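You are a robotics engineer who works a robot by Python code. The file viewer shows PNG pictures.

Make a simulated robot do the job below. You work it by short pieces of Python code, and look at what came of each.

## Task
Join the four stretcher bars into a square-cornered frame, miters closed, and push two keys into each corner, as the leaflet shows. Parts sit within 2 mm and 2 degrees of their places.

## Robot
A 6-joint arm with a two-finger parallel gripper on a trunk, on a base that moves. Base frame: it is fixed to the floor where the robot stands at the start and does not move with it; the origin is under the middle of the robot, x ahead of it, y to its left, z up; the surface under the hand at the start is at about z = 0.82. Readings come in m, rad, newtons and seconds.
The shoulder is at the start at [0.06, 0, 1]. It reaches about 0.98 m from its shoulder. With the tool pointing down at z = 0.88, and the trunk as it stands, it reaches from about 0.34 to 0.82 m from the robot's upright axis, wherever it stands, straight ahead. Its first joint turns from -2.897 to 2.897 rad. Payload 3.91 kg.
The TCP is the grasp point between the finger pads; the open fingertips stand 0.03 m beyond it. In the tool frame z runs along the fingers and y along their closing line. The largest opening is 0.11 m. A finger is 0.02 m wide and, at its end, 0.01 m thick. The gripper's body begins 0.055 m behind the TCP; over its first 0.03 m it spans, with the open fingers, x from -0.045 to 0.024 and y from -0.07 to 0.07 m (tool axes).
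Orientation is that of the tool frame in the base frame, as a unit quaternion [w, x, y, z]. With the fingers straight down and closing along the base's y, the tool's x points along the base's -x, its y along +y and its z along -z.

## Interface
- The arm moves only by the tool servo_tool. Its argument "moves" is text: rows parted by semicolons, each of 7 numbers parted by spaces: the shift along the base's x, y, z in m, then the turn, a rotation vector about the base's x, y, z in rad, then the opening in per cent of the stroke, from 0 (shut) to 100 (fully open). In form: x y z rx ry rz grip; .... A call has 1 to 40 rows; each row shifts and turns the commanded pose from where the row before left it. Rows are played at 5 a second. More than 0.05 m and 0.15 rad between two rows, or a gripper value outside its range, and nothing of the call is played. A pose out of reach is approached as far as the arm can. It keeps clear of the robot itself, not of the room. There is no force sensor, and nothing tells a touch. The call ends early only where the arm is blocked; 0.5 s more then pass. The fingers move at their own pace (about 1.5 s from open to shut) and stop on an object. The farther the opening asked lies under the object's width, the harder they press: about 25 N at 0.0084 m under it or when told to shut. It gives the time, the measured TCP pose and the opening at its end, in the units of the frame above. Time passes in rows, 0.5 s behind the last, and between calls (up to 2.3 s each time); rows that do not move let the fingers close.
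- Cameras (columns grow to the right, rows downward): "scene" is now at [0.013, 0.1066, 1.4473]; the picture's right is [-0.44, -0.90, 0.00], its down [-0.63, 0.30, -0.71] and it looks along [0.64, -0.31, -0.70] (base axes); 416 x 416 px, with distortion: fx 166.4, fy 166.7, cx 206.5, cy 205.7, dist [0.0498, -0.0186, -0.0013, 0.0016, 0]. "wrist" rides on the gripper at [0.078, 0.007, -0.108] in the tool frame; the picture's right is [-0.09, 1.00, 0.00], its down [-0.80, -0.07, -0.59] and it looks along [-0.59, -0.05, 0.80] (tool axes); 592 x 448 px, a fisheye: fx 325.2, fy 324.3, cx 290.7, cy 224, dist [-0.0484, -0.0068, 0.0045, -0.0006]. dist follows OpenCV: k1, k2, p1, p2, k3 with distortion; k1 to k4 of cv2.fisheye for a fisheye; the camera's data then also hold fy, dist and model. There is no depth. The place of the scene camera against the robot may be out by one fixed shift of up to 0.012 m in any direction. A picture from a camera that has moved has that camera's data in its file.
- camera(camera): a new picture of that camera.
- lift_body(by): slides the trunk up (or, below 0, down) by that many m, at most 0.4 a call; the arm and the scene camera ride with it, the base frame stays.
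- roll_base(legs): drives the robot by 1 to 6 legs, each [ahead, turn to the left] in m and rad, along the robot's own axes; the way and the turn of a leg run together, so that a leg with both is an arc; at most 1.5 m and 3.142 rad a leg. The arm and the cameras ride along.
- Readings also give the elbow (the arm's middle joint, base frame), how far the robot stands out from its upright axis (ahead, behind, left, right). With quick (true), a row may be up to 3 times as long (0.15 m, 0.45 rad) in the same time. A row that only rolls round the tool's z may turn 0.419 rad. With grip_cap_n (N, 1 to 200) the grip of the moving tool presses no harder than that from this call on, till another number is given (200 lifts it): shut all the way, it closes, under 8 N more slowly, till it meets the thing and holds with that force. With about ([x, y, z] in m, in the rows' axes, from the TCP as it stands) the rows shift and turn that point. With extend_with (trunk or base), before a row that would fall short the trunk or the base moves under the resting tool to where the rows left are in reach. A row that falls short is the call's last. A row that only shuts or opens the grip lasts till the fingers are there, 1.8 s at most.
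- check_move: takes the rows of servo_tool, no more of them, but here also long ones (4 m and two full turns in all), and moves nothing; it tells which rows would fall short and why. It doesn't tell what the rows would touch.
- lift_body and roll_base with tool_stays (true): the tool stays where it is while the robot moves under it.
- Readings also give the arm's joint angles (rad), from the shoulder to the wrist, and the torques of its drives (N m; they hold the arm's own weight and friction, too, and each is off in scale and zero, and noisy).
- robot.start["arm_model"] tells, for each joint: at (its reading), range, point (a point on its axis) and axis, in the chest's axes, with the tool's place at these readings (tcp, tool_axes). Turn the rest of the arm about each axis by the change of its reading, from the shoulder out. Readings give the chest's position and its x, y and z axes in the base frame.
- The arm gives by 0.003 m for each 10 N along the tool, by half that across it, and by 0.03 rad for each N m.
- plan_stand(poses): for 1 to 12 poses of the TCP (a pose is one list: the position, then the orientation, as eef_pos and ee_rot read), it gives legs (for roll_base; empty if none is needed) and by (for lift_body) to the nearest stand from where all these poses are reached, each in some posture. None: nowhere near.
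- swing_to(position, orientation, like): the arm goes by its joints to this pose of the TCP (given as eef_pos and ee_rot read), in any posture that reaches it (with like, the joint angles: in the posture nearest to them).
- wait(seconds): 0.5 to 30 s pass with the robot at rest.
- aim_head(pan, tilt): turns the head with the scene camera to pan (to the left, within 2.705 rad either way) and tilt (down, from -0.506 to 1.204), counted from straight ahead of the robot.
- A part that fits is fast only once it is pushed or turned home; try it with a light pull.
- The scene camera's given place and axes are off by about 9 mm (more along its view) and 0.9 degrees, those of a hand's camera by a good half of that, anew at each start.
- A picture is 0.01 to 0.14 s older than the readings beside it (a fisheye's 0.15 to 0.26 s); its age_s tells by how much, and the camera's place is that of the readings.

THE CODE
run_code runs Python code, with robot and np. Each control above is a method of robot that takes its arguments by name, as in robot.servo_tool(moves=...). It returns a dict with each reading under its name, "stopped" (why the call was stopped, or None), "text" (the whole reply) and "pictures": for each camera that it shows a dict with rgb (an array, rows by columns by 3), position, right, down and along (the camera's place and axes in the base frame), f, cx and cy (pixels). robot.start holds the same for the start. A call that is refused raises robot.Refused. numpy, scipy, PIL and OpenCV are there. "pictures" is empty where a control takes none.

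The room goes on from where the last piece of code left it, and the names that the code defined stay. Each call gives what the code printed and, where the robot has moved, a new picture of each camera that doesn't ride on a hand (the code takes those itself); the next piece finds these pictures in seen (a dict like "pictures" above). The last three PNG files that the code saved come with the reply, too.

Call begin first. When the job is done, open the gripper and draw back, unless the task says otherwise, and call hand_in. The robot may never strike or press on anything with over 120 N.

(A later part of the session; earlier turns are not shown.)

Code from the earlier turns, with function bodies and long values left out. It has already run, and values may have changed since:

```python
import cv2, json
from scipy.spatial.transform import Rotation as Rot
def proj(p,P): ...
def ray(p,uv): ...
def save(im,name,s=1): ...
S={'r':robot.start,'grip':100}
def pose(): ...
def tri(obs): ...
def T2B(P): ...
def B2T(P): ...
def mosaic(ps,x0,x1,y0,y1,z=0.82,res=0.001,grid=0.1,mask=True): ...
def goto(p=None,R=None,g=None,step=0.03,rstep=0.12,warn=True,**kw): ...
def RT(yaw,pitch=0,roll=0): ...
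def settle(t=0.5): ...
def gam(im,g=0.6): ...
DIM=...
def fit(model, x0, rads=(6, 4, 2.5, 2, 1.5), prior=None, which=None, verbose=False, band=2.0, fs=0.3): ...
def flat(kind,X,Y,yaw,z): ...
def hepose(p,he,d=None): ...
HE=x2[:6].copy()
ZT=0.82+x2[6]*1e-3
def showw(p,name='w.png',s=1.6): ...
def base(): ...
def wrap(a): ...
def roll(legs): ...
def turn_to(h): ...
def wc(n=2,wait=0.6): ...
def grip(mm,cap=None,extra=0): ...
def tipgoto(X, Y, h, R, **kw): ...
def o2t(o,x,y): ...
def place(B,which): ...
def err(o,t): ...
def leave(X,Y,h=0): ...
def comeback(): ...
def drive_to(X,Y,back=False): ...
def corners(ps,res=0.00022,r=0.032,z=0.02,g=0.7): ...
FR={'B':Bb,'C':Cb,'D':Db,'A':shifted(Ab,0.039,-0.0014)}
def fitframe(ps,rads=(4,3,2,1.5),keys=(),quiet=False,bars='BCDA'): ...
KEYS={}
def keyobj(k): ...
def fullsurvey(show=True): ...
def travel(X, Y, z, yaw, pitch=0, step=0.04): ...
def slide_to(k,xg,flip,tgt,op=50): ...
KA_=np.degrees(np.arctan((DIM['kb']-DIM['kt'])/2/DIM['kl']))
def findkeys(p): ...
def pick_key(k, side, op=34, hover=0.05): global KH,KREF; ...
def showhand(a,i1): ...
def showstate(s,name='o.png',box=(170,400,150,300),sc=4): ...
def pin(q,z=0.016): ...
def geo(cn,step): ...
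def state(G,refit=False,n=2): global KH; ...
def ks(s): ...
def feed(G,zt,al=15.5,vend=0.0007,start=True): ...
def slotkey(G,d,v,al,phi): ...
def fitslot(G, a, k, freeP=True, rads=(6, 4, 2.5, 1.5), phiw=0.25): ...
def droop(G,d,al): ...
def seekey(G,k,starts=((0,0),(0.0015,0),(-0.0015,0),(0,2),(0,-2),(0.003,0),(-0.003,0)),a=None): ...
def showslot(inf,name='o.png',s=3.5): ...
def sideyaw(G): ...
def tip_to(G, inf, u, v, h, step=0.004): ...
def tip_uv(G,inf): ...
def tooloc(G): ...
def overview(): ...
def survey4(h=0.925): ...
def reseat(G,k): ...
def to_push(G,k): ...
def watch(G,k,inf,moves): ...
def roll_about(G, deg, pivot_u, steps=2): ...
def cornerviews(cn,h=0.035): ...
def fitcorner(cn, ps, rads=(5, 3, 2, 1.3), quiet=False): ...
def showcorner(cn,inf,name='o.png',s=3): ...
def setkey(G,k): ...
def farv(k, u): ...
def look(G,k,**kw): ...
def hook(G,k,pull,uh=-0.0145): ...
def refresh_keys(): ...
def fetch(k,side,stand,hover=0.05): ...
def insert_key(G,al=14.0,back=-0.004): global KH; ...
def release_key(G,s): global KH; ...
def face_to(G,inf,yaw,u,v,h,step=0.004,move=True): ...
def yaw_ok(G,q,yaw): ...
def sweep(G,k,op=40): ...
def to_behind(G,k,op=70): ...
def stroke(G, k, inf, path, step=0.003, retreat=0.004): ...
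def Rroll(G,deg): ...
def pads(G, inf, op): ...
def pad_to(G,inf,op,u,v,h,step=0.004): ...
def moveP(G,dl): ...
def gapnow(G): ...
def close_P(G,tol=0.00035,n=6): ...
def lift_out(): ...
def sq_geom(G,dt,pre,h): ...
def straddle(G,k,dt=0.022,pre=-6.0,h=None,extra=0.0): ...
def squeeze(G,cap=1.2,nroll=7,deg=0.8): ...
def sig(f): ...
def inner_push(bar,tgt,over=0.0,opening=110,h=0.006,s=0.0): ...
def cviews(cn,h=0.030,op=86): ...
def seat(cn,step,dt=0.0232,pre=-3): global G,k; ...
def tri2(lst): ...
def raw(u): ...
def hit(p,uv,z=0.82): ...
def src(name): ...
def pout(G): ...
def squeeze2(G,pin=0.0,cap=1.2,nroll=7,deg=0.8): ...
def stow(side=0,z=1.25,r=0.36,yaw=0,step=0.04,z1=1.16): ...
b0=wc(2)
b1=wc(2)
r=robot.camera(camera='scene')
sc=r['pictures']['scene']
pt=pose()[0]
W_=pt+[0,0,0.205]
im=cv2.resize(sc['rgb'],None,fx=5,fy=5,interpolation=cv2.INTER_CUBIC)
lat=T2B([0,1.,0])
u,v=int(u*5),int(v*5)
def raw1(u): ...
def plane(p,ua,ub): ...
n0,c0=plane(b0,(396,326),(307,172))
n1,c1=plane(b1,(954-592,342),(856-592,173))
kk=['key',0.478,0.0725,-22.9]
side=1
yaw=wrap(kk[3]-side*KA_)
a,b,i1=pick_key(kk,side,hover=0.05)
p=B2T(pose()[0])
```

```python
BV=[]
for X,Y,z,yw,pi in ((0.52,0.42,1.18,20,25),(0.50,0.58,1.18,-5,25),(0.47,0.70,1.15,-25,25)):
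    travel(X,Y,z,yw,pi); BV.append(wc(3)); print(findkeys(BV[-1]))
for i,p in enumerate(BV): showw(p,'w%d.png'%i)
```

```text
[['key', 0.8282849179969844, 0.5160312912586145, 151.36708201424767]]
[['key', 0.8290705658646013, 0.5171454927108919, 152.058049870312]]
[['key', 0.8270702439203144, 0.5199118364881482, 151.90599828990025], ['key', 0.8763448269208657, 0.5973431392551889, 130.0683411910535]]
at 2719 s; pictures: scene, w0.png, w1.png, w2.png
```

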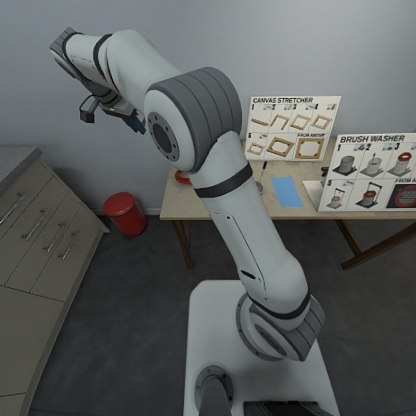

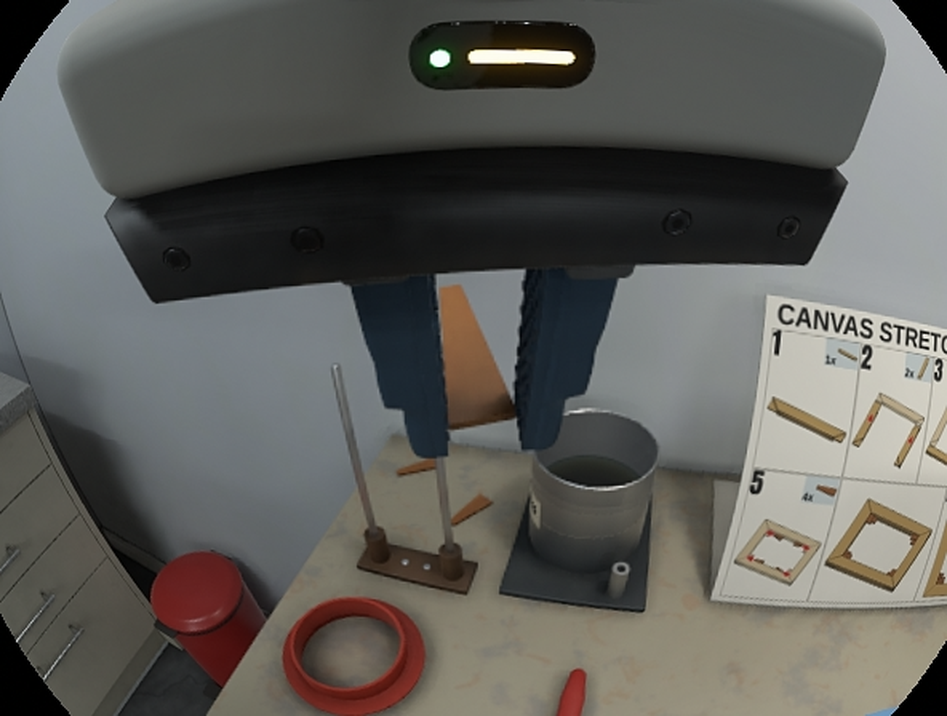

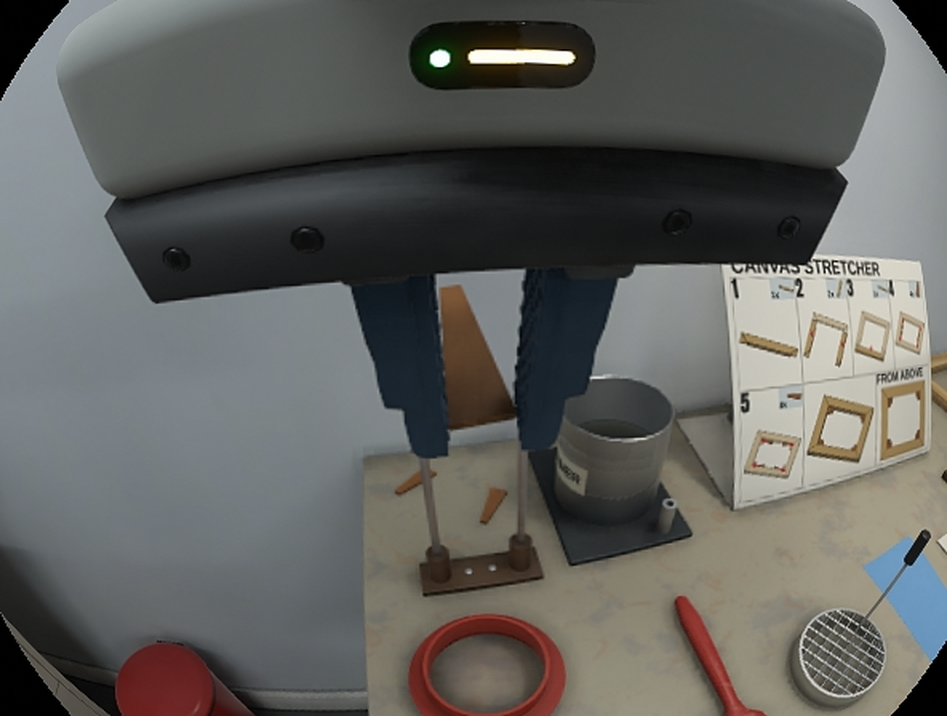

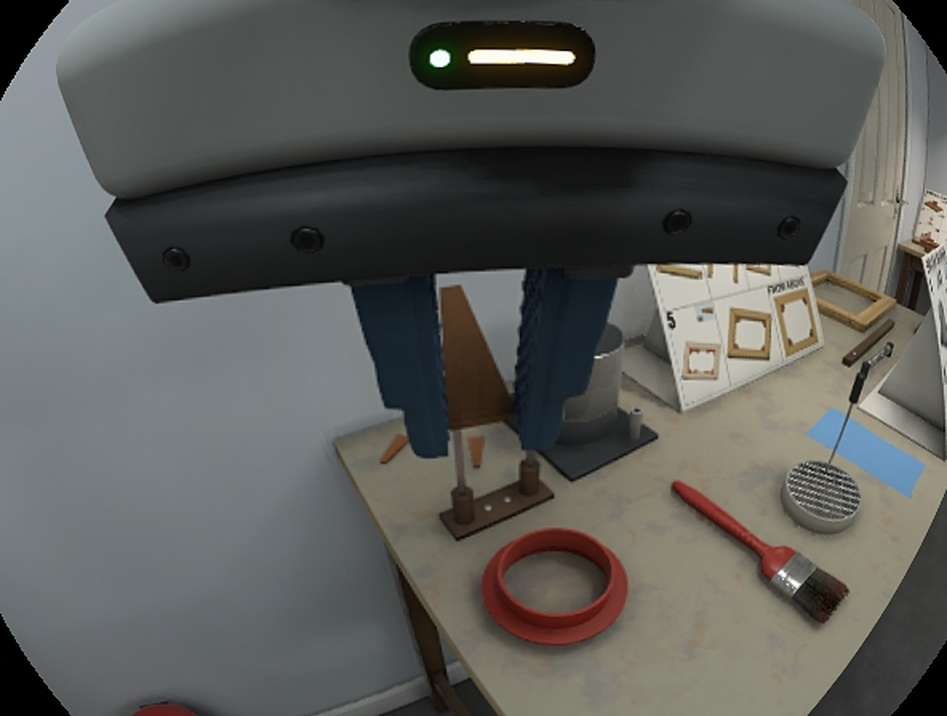

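```python
obs={'rodL post top':[(0,(374,533)),(1,(437,552)),(2,(461,492))],'rodR post top':[(0,(449,549)),(1,(520,539)),(2,(529,465))],'peg':[(0,(622,568)),(1,(670,504)),(2,(636,411))]}
for n,l in obs.items():
    X,e=tri([(BV[i],raw(u)) for i,u in l]); print(n,B2T(X).round(3),e); obs[n]=X
d=ray(BV[0],raw((335,366)))[0]; c=BV[0]['position']; t=((obs['rodL post top']-c)[:2]@d[:2])/(d[:2]@d[:2]); print('rod top',B2T(c+t*d))
for z in (0.94,0.95,0.96,0.97,0.98):
    out=[]
    for i,pts in ((0,[(658,450),(597,487),(540,468),(590,410),(640,424)]),(1,[(672,403),(625,438),(575,422),(615,377),(655,386)])):
        P=B2T(hit(BV[i],np.array([raw(u) for u in pts]),z))[:,:2]; A=np.c_[2*P,np.ones(len(P))]; x=np.linalg.lstsq(A,(P**2).sum(1),rcond=None)[0]; out.append([*x[:2],np.sqrt(x[2]+x[:2]@x[:2])])
    print(z,np.round(out,3).tolist())
save(np.hstack([gam(mosaic([p],0.62,0.95,0.28,0.72,z=ZT+0.002,res=0.0008,grid=0.05,mask=False),0.8) for p in BV[:2]]),'o.png')
travel(0.45,0.45,1.18,0,0)
comeback()
```

```text
rodL post top [0.712 0.599 0.862] [0.0004, 0.0009, 0.0006]
rodR post top [0.712 0.519 0.863] [0.0007, 0.0018, 0.0019]
peg [0.719 0.355 0.863] [0.0011, 0.0011, 0.0012]
rod top [0.7112 0.5998 1.0548]
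0.94 [[0.804, 0.399, 0.061], [0.805, 0.388, 0.059]]
0.95 [[0.791, 0.398, 0.059], [0.791, 0.395, 0.057]]
0.96 [[0.778, 0.398, 0.057], [0.778, 0.402, 0.055]]
0.97 [[0.766, 0.398, 0.055], [0.764, 0.409, 0.053]]
0.98 [[0.753, 0.397, 0.053], [0.75, 0.416, 0.051]]
at [ 0.52  -1.034 77.833]
at 2752 s; pictures: scene, o.png
```

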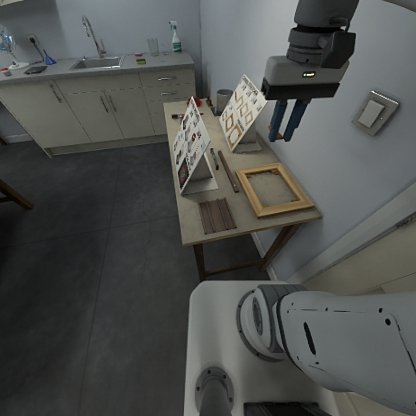

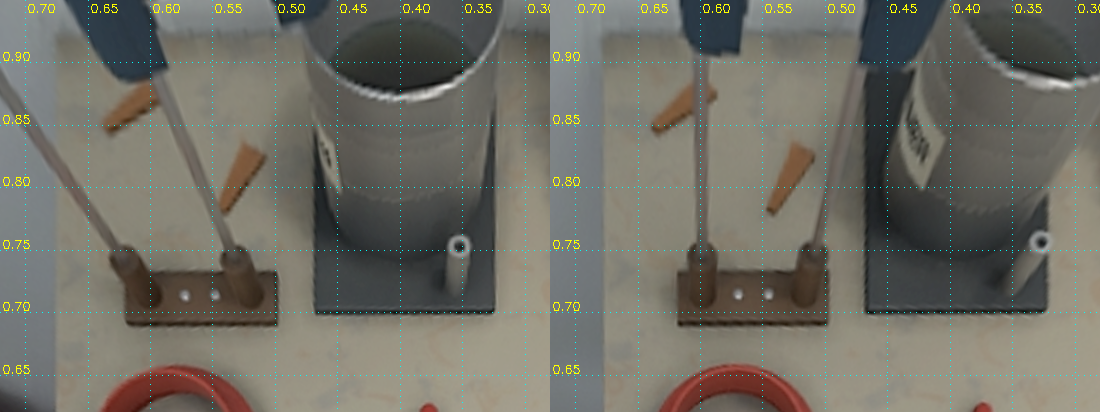

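```python
refresh_keys(); G=geo('NL',5); print(G)
s,ok=insert_key(G,back=-0.024); print(ok); showstate(s)
```

```text
{'c': array([ 0.689 , -0.3669]), 'u': array([-0.0072,  1.    ]), 'v': array([1.    , 0.0072]), 'P': 'C', 'Q': 'A', 'up': True, 'side': 1, 'zb': 0.01038, 'ang': np.float64(90.41220733051287), 'mouth': np.float64(0.014415571489205642), 'cn': 'NL', 'step': 5}
hover dfar -24.3 v 5.1 al 15.4 z 28.33/28.64 Pyaw -180.11 [-0.04 -0.11  0.    0.   -0.25 -0.06] inl 1.00
touch [ 0.2 -0.2 -2. ] dfar -14.1 v 5.6 al 15.4 z -0.08/-0.15 Pyaw -177.61 [ 0.08  0.05  0.    0.   -0.37 -0.41]
start dfar -1.0 v 4.1 al 15.3 z 10.19/10.09 Pyaw -177.28 dend 14.6
(1.9 v3.5 z9.46 P0.04) (4.9 v2.9 z10.24 P0.17) (8.7 v2.4 z10.10 P0.64) BLOCKED? 0.9057017543859649
False
at 2782 s; pictures: scene, o.png
```

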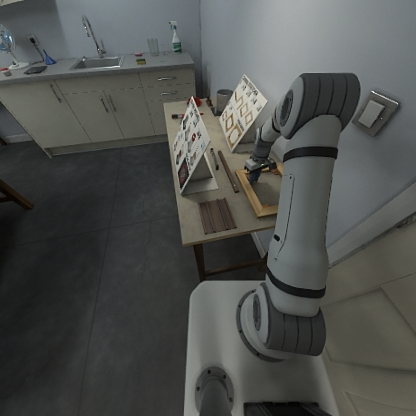

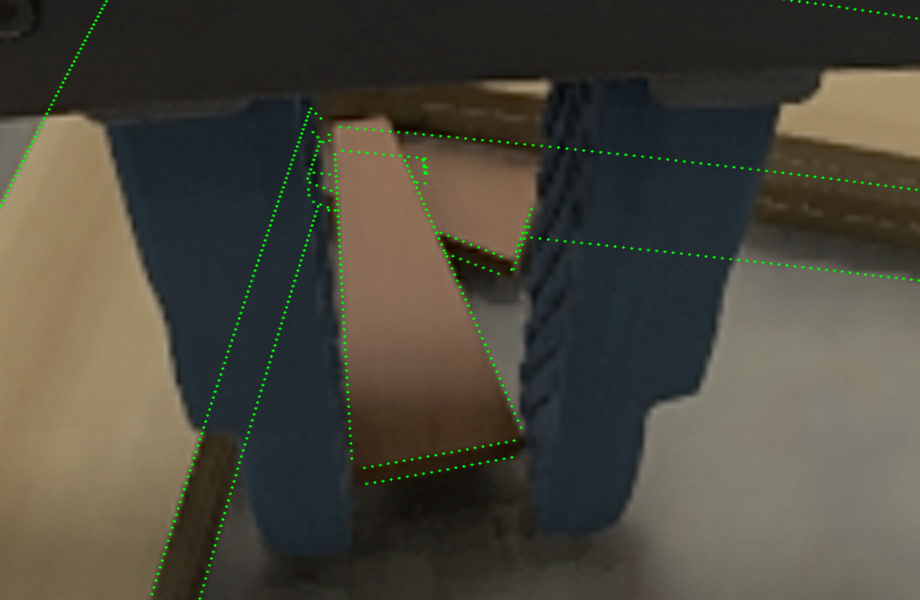

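```python
t=place(FR['B'],'C'); FR['C']=['short',*o2t(t,0.00205,0.00062).tolist(),t[3]-0.04]; refresh_keys(); G=geo('NL',5)
s=state(G); print(ks(s),s['inf']['inl'],s['inf']['n'],FR['C'],err(FR['C'],t)); showstate(s,box=(0,592,60,448),sc=2); showstate(s,'w.png')
```

```text
dfar -3.1 v 2.4 al 15.3 z 10.20/10.11 Pyaw 179.82 1.0 499 ['short', 0.7789070983597715, -0.32959651597406037, np.float64(179.8226843804031)] [ 2.05  1.01 -0.03]
at 2783 s; pictures: scene, o.png, w.png
```

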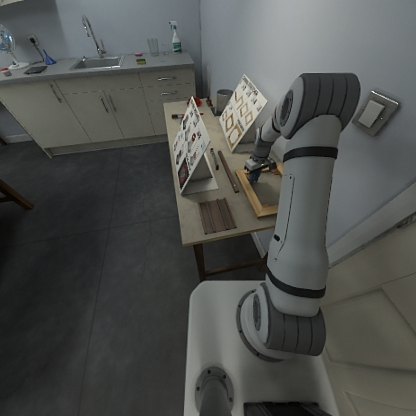

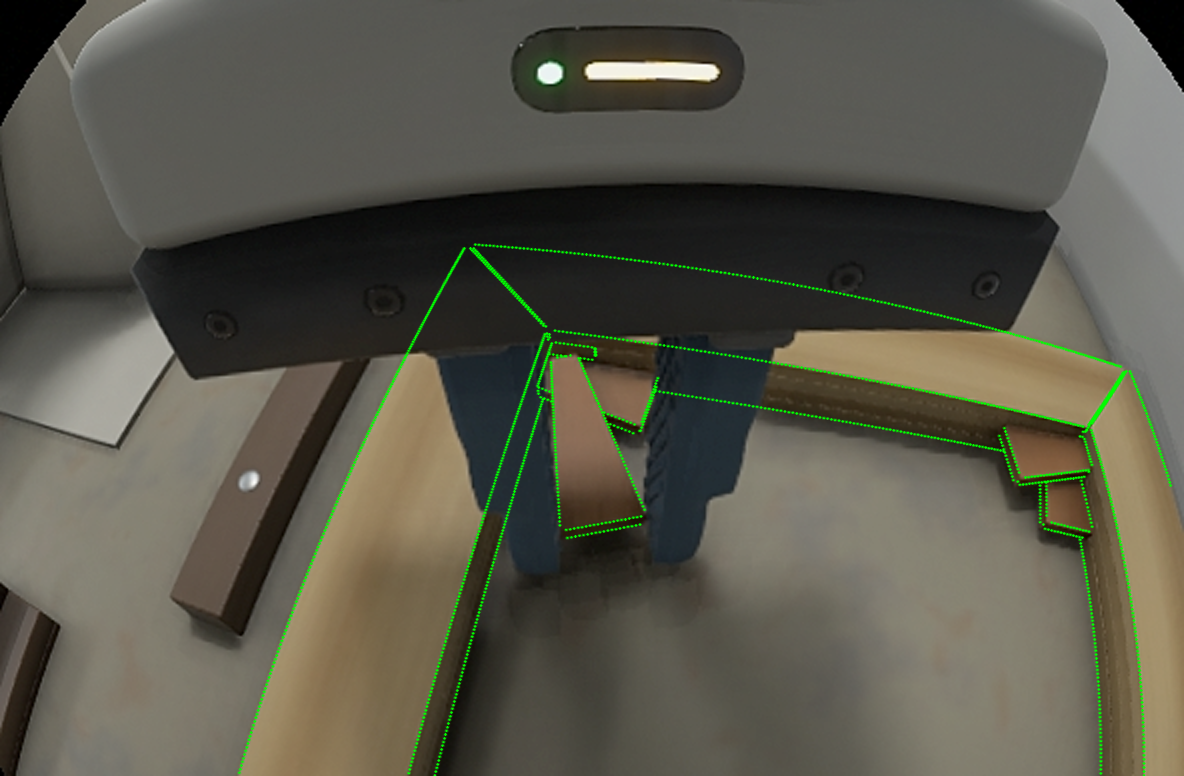

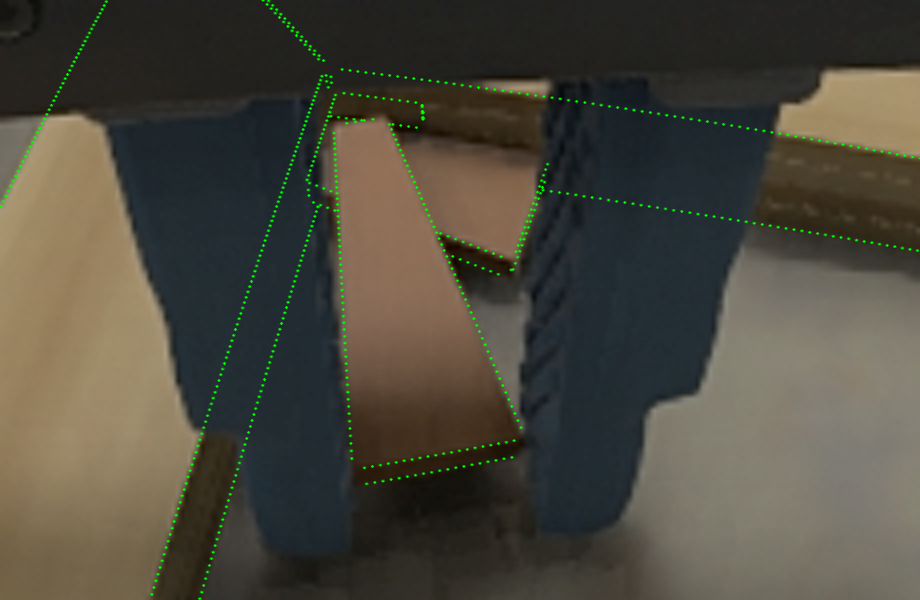

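```python
def fit2(G,a,o,K):
    pt,Rt=a['tp']; P=G['P']; kk=[keyobj(k) for k in KEYS.values()]
    def cur(x): return [o[0],*o2t(o,0,x[6]*1e-3).tolist(),o[3]+x[7]]
    def tp(x): return pt+x[:3]*1e-3,Rot.from_rotvec(x[3:6]*1e-3).as_matrix()@Rt
    def model(x):
        p_,R_=tp(x); return [hepose(a,HE,x[:6])],[flat(*(cur(x) if k==P else FR[k]),ZT) for k in 'BCDA']+kk+([('key',R_@K[0],R_@K[1]+p_)] if K is not None else []),DIM
    x,inf=fit(model,np.zeros(8),rads=(5,3,2,1.3),prior=lambda x:x*np.array([2,2,.6,.3,.3,.3,.3,.8]),which=range(4))
    if abs(x[6])>1.5 or abs(x[7])>0.5:
        x2,inf2=fit(model,np.zeros(8),rads=(3,2,1.3),prior=lambda x:x*np.array([2,2,.6,.3,.3,.3,3,8]),which=range(4))
        print('[jump',x[6:].round(1),inf['n'],round(inf['inl'],2),'->',x2[6:].round(1),inf2['n'],round(inf2['inl'],2),']')
        if inf2['n']*inf2['inl']>inf['n']*inf['inl']: x,inf=x2,inf2
    return cur(x),tp(x),inf
s,ok=feed(G,0.01025,al=15.5,vend=0.0006); print(ok); showstate(s)
```

```text
start dfar -1.5 v 3.7 al 15.3 z 10.26/10.18 Pyaw 179.85 dend 11.2
(1.4 v3.1 z10.31 P0.04) (3.7 v2.2 z10.66 P-0.08) (6.5 v1.7 z9.97 P-0.06) (8.6 v0.8 z10.18 P-0.06) (11.1 v0.2 z9.56 P-0.04)
end dfar 11.1 v 0.2 al 15.3 z 9.56/9.48 Pyaw 179.81 inl 1.00
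True
at 2794 s; pictures: scene, o.png
```

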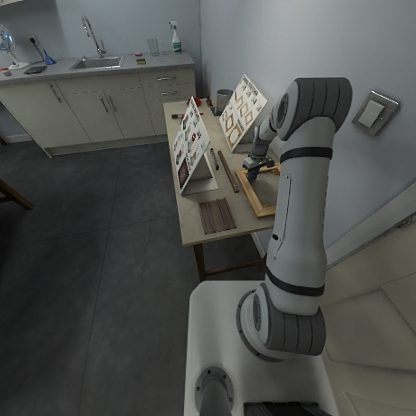

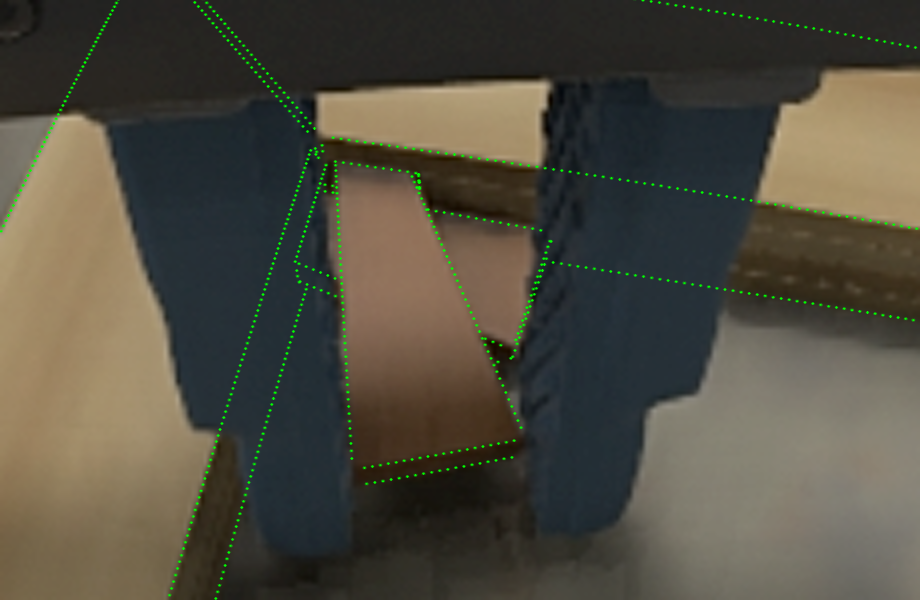

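```python
k,inf=release_key(G,s); k,inf=sweep(G,k); showslot(inf); a=wc(); showw(a); print(pout(G), gapnow(G)[0])
```

```text
before release dfar 11.1 v 0.2 al 15.3 z 9.57/9.50 Pyaw 179.82
open 20.400000000000002 0.0244
key d 6.0 v -0.5 al 18.0 droop 4.2 butt near u -47.6 v 17.0 far v 36.1 | n 28 inl 1.00 all 0.77 P [1.68 0.17] 180.00
key d 4.1 v -1.6 al 14.7 droop 7.3 butt near u -50.1 v 12.7 far v 32.3 | n 19 inl 0.84 all 0.89 P [ 0.01 -0.09] 179.87
swept [-70.8  32.3   3. ]
key d 13.1 v 4.6 al -2.6 droop 5.1 butt near u -43.2 v 2.0 far v 23.0 | n 78 inl 0.99 all 0.81 P [ 1.66 -0.34] 179.41
-0.0015629327409319438 0.0023924174383547223
at 2817 s; pictures: scene, o.png, w.png
```

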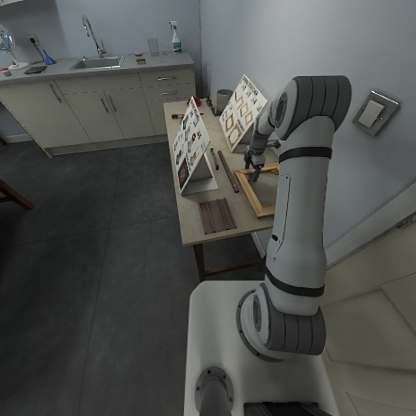

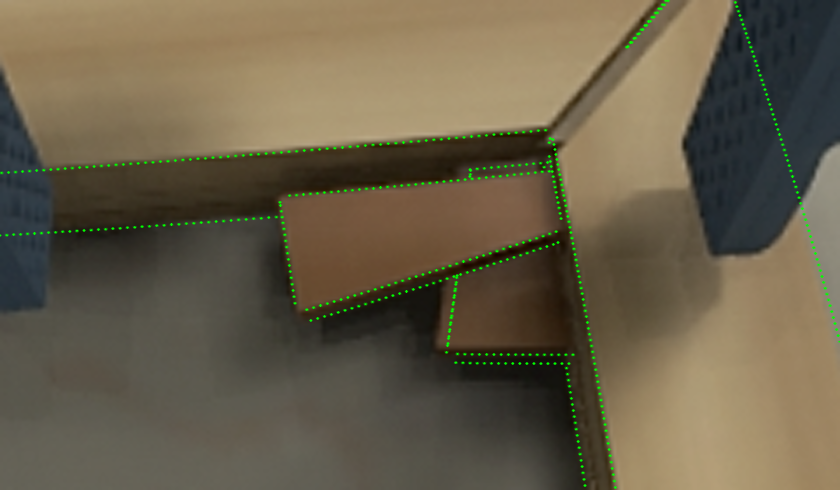

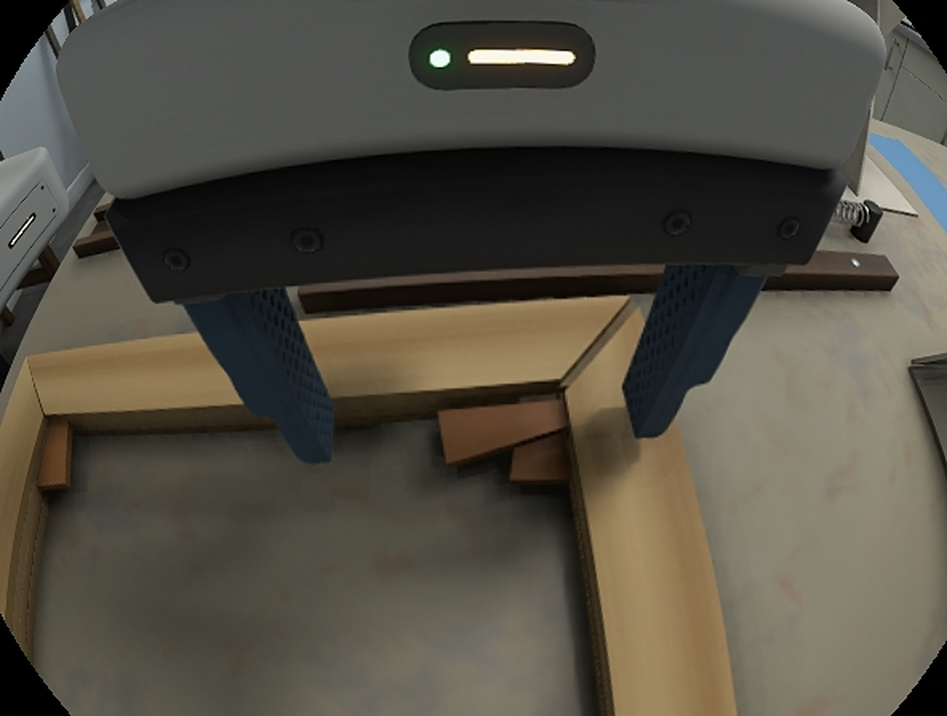

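```python
t=place(FR['B'],'C'); FR['C']=['short',*o2t(t,0.00205,0.0009).tolist(),t[3]-0.04]
o=FR['A']; FR['A']=['long',*o2t(o,0,-0.0015).tolist(),o[3]+0.6]; refresh_keys()
ps=survey4(); inf=fitframe(ps,(4,2.5),(),True); inf=fitframe(ps,(2,1.5)); save(corners(ps),'o.png')
```

```text
n 2222 med 0.07 inl 0.97 B [ 0.9079 -0.4814 89.918 ] {'C': [2.35, 0.42, -0.14], 'D': [-0.75, -1.11, 0.52], 'A': [0.95, -4.64, 1.42]} gaps {'FL': 0.5, 'NL': 3.01, 'NR': 0.54, 'FR': 0.28} ax {'B': [0.5, -0.5], 'C': [-0.4, 0.6], 'D': [-0.1, 0.2], 'A': [-1.7, 0.5]}
at 2829 s; pictures: scene, o.png
```

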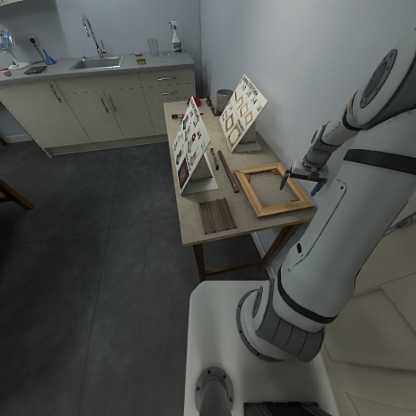

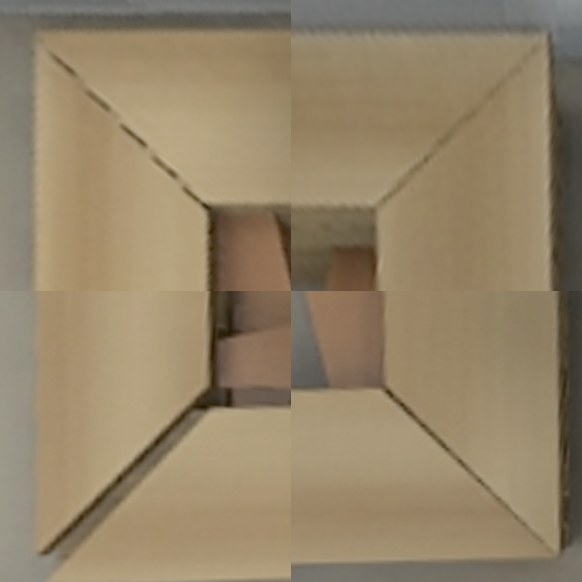

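```python
t=place(FR['B'],'A'); tg=['long',*o2t(t,0.0010,-0.0015).tolist(),t[3]+0.38]; print(FR['A'],tg)
refresh_keys(); slide_to('A',0.020,180,tg,48); refresh_keys()
ps=survey4(); inf=fitframe(ps,(4,2.5),(),True); inf=fitframe(ps,(2,1.5)); save(corners(ps),'o.png')
```

```text
['long', 0.6492138883912666, -0.48196427345715304, -88.6663792859652] ['long', 0.6523516208691947, -0.48202183918331487, -89.70196813688182]
A 0.0378 [ 0.   1.3 -1.8] [-0.5  0.1 -1.2]
n 2161 med 0.08 inl 0.96 B [ 0.9079 -0.4815 89.8866] {'C': [2.06, 0.91, -0.14], 'D': [-0.43, -1.27, 0.68], 'A': [2.35, -1.81, 0.39]} gaps {'FL': 0.56, 'NL': 1.53, 'NR': 0.38, 'FR': 0.34} ax {'B': [-0.1, -0.1], 'C': [-0.1, 0.2], 'D': [-0.2, 0.1], 'A': [-0.1, -0.4]}
at 2853 s; pictures: scene, o.png
```

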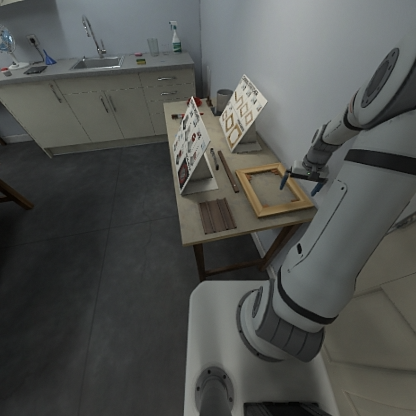

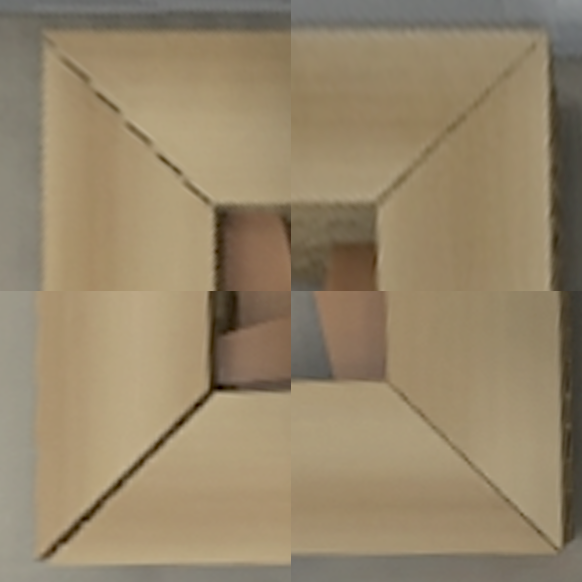

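```python
refresh_keys(); G=geo('NL',5)
k,inf=straddle(G,[0.012,0.001,0.0,5.5],dt=0.022,pre=-6); showslot(inf); a=wc(); showw(a)
```

```text
key d 11.4 v 1.3 al 4.4 droop 2.1 butt near u -44.9 v 5.7 far v 26.3 | n 71 inl 0.99 all 0.99 P [-0.32  0.08] 179.83
key d 11.5 v 1.1 al 4.6 droop 2.0 butt near u -44.8 v 5.6 far v 26.3 | n 78 inl 0.96 all 0.99 P [ 0. -0.] 179.81
pads [array([-48.3,  11.9,   2.4]), array([53.2, 12.1, 12.6])] uc 2.7/2.7 wt 73.0
at 2866 s; pictures: scene, o.png, w.png
```

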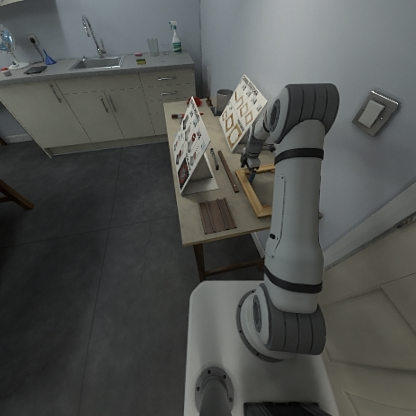

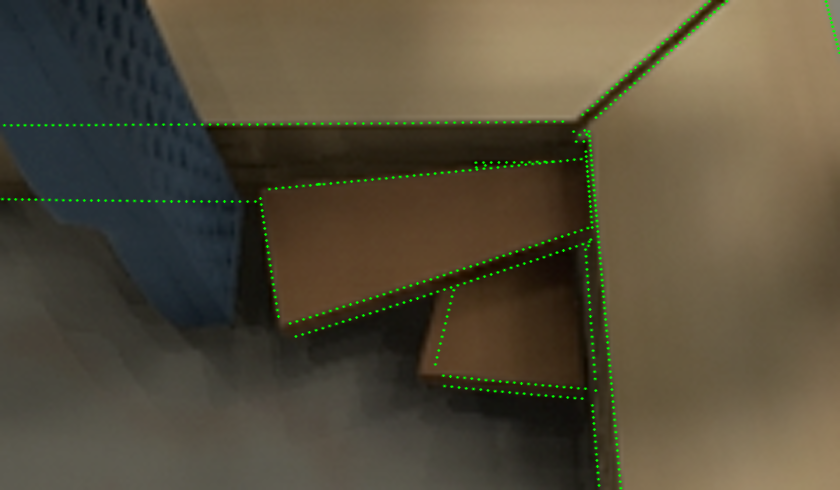

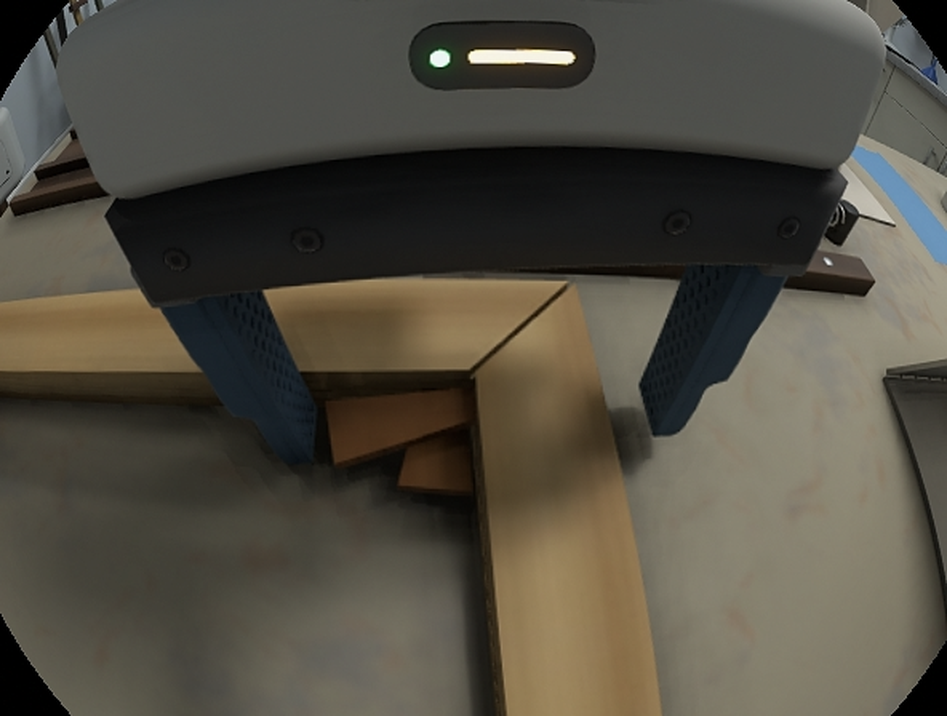

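```python
lift_out(); k,inf=sweep(G,k); showslot(inf); a=wc(); showw(a); print(pout(G), gapnow(G)[0])
```

```text
key d 13.4 v 1.1 al 2.7 droop 4.8 butt near u -42.9 v 3.7 far v 24.5 | n 6 inl 0.83 all 1.00 P [-0.42 -0.05] 179.72
swept [-64.7  32.1   2.7]
key d 14.4 v 2.3 al -1.9 droop 2.2 butt near u -42.1 v 0.5 far v 21.4 | n 75 inl 0.99 all 0.98 P [0.03 0.11] 179.65
-5.0063227088711915e-05 0.001418501942492379
at 2884 s; pictures: scene, o.png, w.png
```

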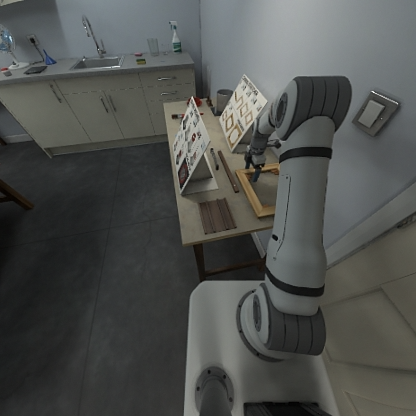

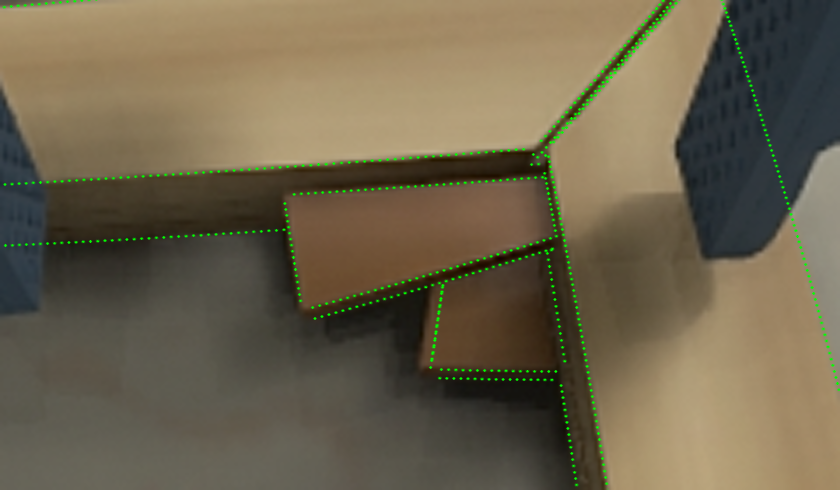

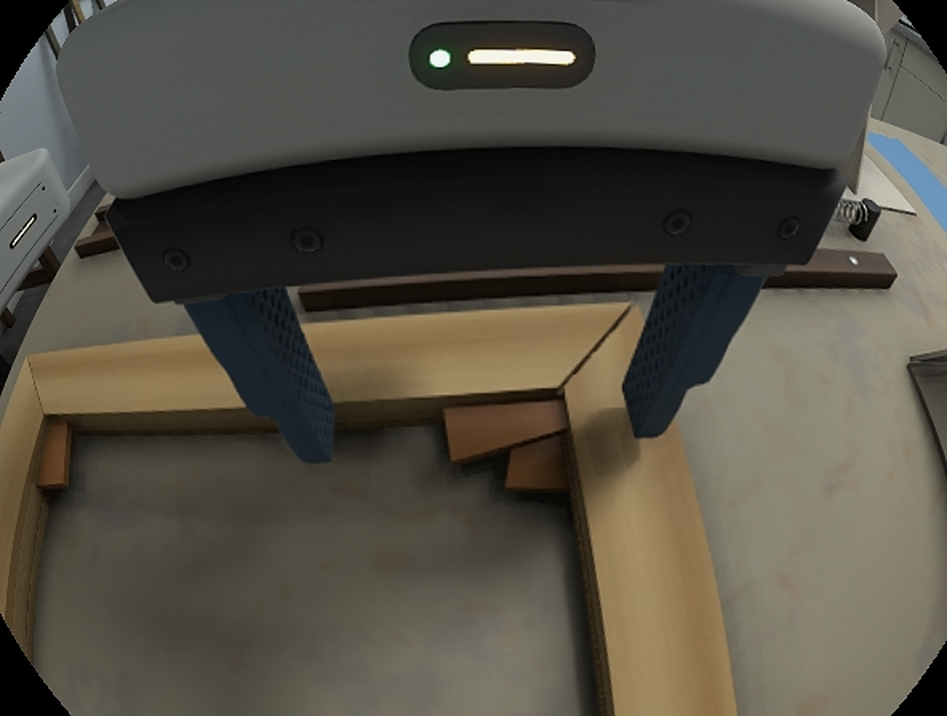

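```python
k,inf=straddle(G,k,dt=0.0225,pre=-4); k,inf=squeeze2(G,0.0); print(pout(G), gapnow(G)[0]); showslot(inf); a=wc(); showw(a)
```

```text
key d 14.3 v 2.4 al -2.0 droop 2.5 butt near u -42.1 v 0.5 far v 21.4 | n 72 inl 1.00 all 0.99 P [0.04 0.03] 179.68
key d 14.2 v 2.7 al -2.5 droop 3.4 butt near u -42.1 v 0.2 far v 21.2 | n 82 inl 1.00 all 0.99 P [0. 0.] 179.71
pads [array([-45.3,  11.9,   2.9]), array([51.2, 12. , 10.1])] uc 2.8/2.8 wt 72.3
openings [0.0734] target 0.0723
key d 22.2 v 1.4 al -1.3 droop 2.7 butt near u -34.3 v 0.1 far v 21.0 | n 54 inl 1.00 all 0.99 P [-0.11 -0.16] 179.55
P moved [ 0.   -0.11 -0.16]
0.00011486042989562739 0.0017684065798783495
at 2900 s; pictures: scene, o.png, w.png
```

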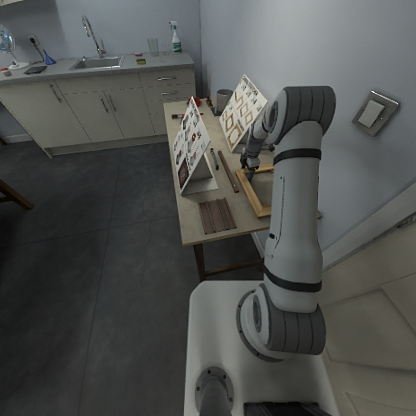

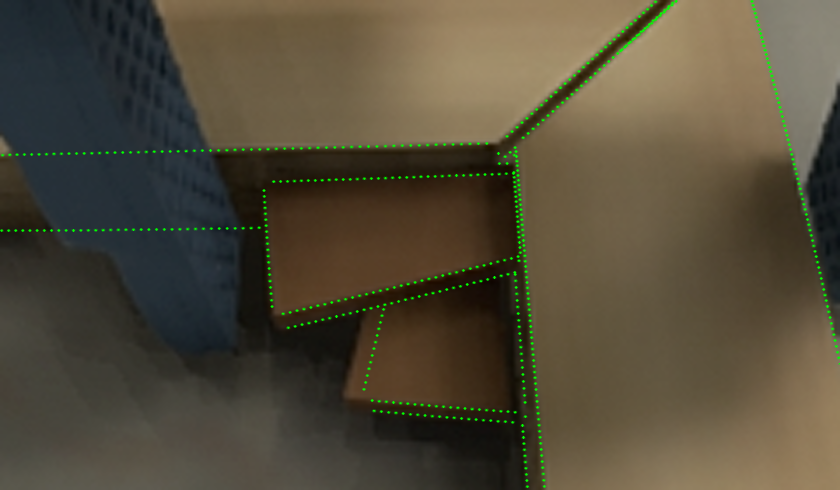

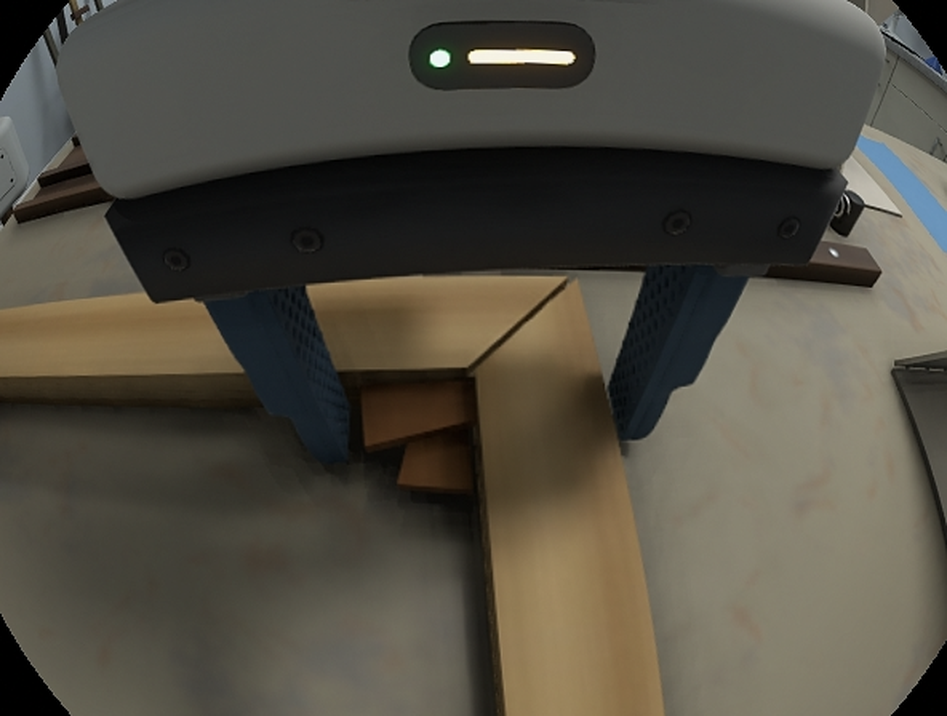

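```python
lift_out(); refresh_keys(); ps,inf=fullsurvey(False); refresh_keys()
leave(-0.1,0.62)
print(S['r']['text']); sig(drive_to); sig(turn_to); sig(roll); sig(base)
robot.aim_head(pan=0.6,tilt=0.9); r=robot.camera(camera='scene'); sc=r['pictures']['scene']; print(sc.keys())
```

```text
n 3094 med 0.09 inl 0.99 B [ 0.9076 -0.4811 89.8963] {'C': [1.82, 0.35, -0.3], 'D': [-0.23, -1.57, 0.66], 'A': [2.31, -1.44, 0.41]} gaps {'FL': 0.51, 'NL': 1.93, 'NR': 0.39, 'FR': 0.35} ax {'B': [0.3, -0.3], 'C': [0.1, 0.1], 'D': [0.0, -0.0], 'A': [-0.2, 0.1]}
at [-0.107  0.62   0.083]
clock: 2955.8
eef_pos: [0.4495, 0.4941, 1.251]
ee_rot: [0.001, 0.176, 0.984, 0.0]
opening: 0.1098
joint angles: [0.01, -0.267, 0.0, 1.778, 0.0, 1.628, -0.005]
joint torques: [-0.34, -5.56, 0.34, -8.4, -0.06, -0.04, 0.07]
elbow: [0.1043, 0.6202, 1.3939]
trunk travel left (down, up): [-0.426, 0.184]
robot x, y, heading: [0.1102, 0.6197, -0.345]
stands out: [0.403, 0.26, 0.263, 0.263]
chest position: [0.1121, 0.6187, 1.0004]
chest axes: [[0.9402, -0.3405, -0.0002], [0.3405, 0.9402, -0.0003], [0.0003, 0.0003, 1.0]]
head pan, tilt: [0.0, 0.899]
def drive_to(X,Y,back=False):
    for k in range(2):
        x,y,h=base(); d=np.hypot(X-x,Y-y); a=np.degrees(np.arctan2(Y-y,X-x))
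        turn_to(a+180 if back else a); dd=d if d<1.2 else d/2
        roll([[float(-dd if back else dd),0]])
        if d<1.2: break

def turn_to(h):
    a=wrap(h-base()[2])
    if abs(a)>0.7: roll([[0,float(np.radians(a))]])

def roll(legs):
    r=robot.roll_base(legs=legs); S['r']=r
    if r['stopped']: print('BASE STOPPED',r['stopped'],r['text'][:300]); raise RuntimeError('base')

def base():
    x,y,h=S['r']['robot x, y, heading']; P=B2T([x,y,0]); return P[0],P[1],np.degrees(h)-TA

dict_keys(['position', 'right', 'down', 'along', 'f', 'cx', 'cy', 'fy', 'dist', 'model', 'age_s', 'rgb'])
at 2957 s; pictures: scene
```

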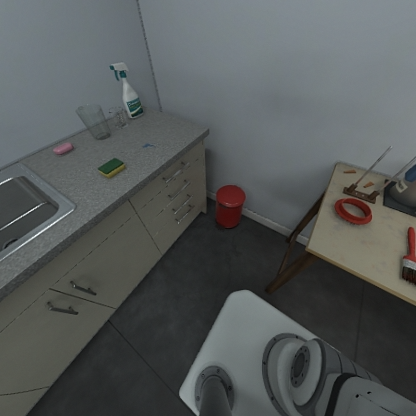

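```python
save(np.hstack([gam(mosaic([sc],-0.5,1.0,0.3,1.9,z=z,res=0.003,grid=0.2,mask=False),0.6) for z in (0.0,0.3)]),'o.png')
save(cv2.resize(gam(sc['rgb'],0.7),None,fx=2.4,fy=2.4,interpolation=cv2.INTER_CUBIC),'w.png')
```

```text
at 2957 s; pictures: o.png, w.png
```

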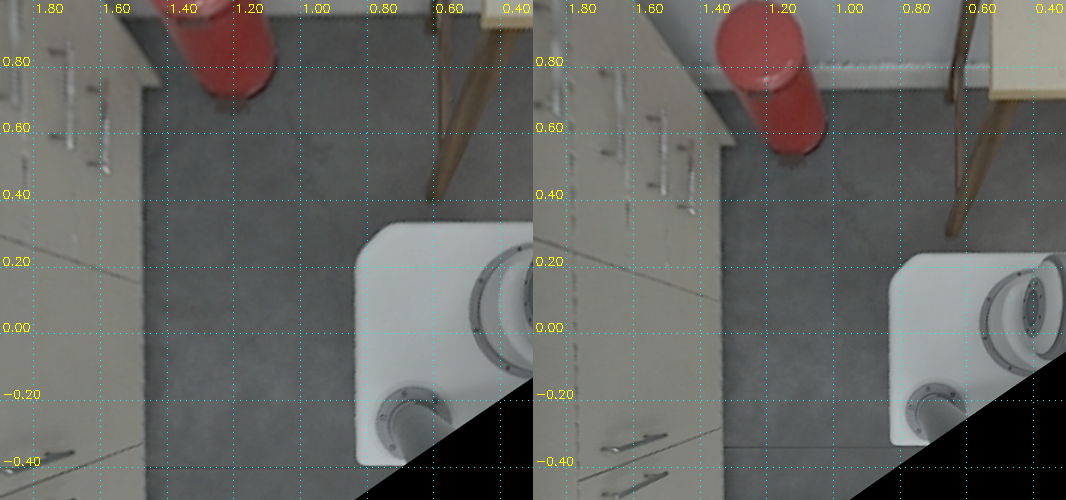

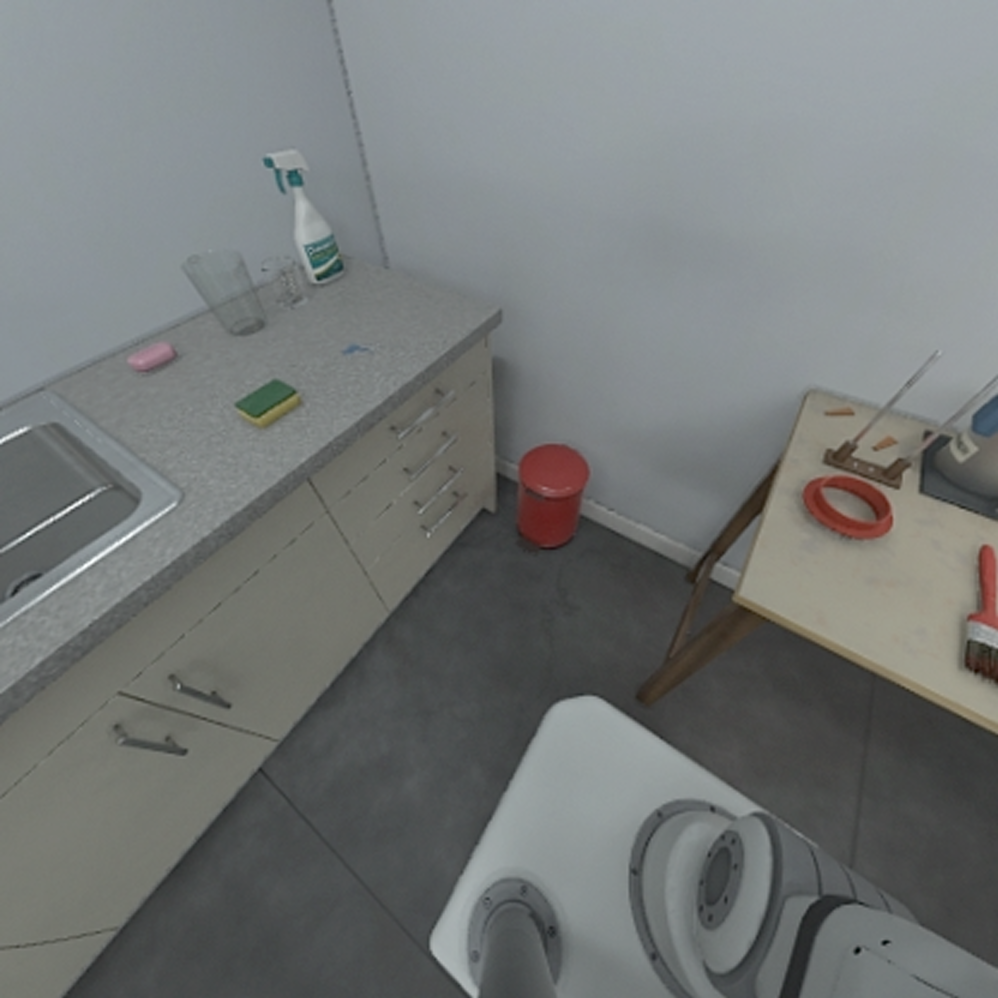

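```python
robot.aim_head(pan=0.0,tilt=0.9)
turn_to(90); roll([[float(0.96-base()[1]),0]]); print(np.round(base(),3)); turn_to(0); print(np.round(base(),3))
x,y,h=base(); turn_to(np.degrees(np.arctan2(0.96-y,0.27-x))); roll([[float(0.15-base()[0]),0]]); print(np.round(base(),3))
r=robot.aim_head(pan=-0.3,tilt=1.1); sc=robot.camera(camera='scene')['pictures']['scene']
save(np.hstack([gam(mosaic([sc],-0.2,1.0,0.4,1.6,z=z,res=0.0025,grid=0.2,mask=False),0.6) for z in (0.0,0.3)]),'o.png')
```

```text
[-0.109  0.956 90.095]
[-0.11   0.96   0.369]
[0.154 0.959 0.713]
at 2974 s; pictures: scene, o.png
```

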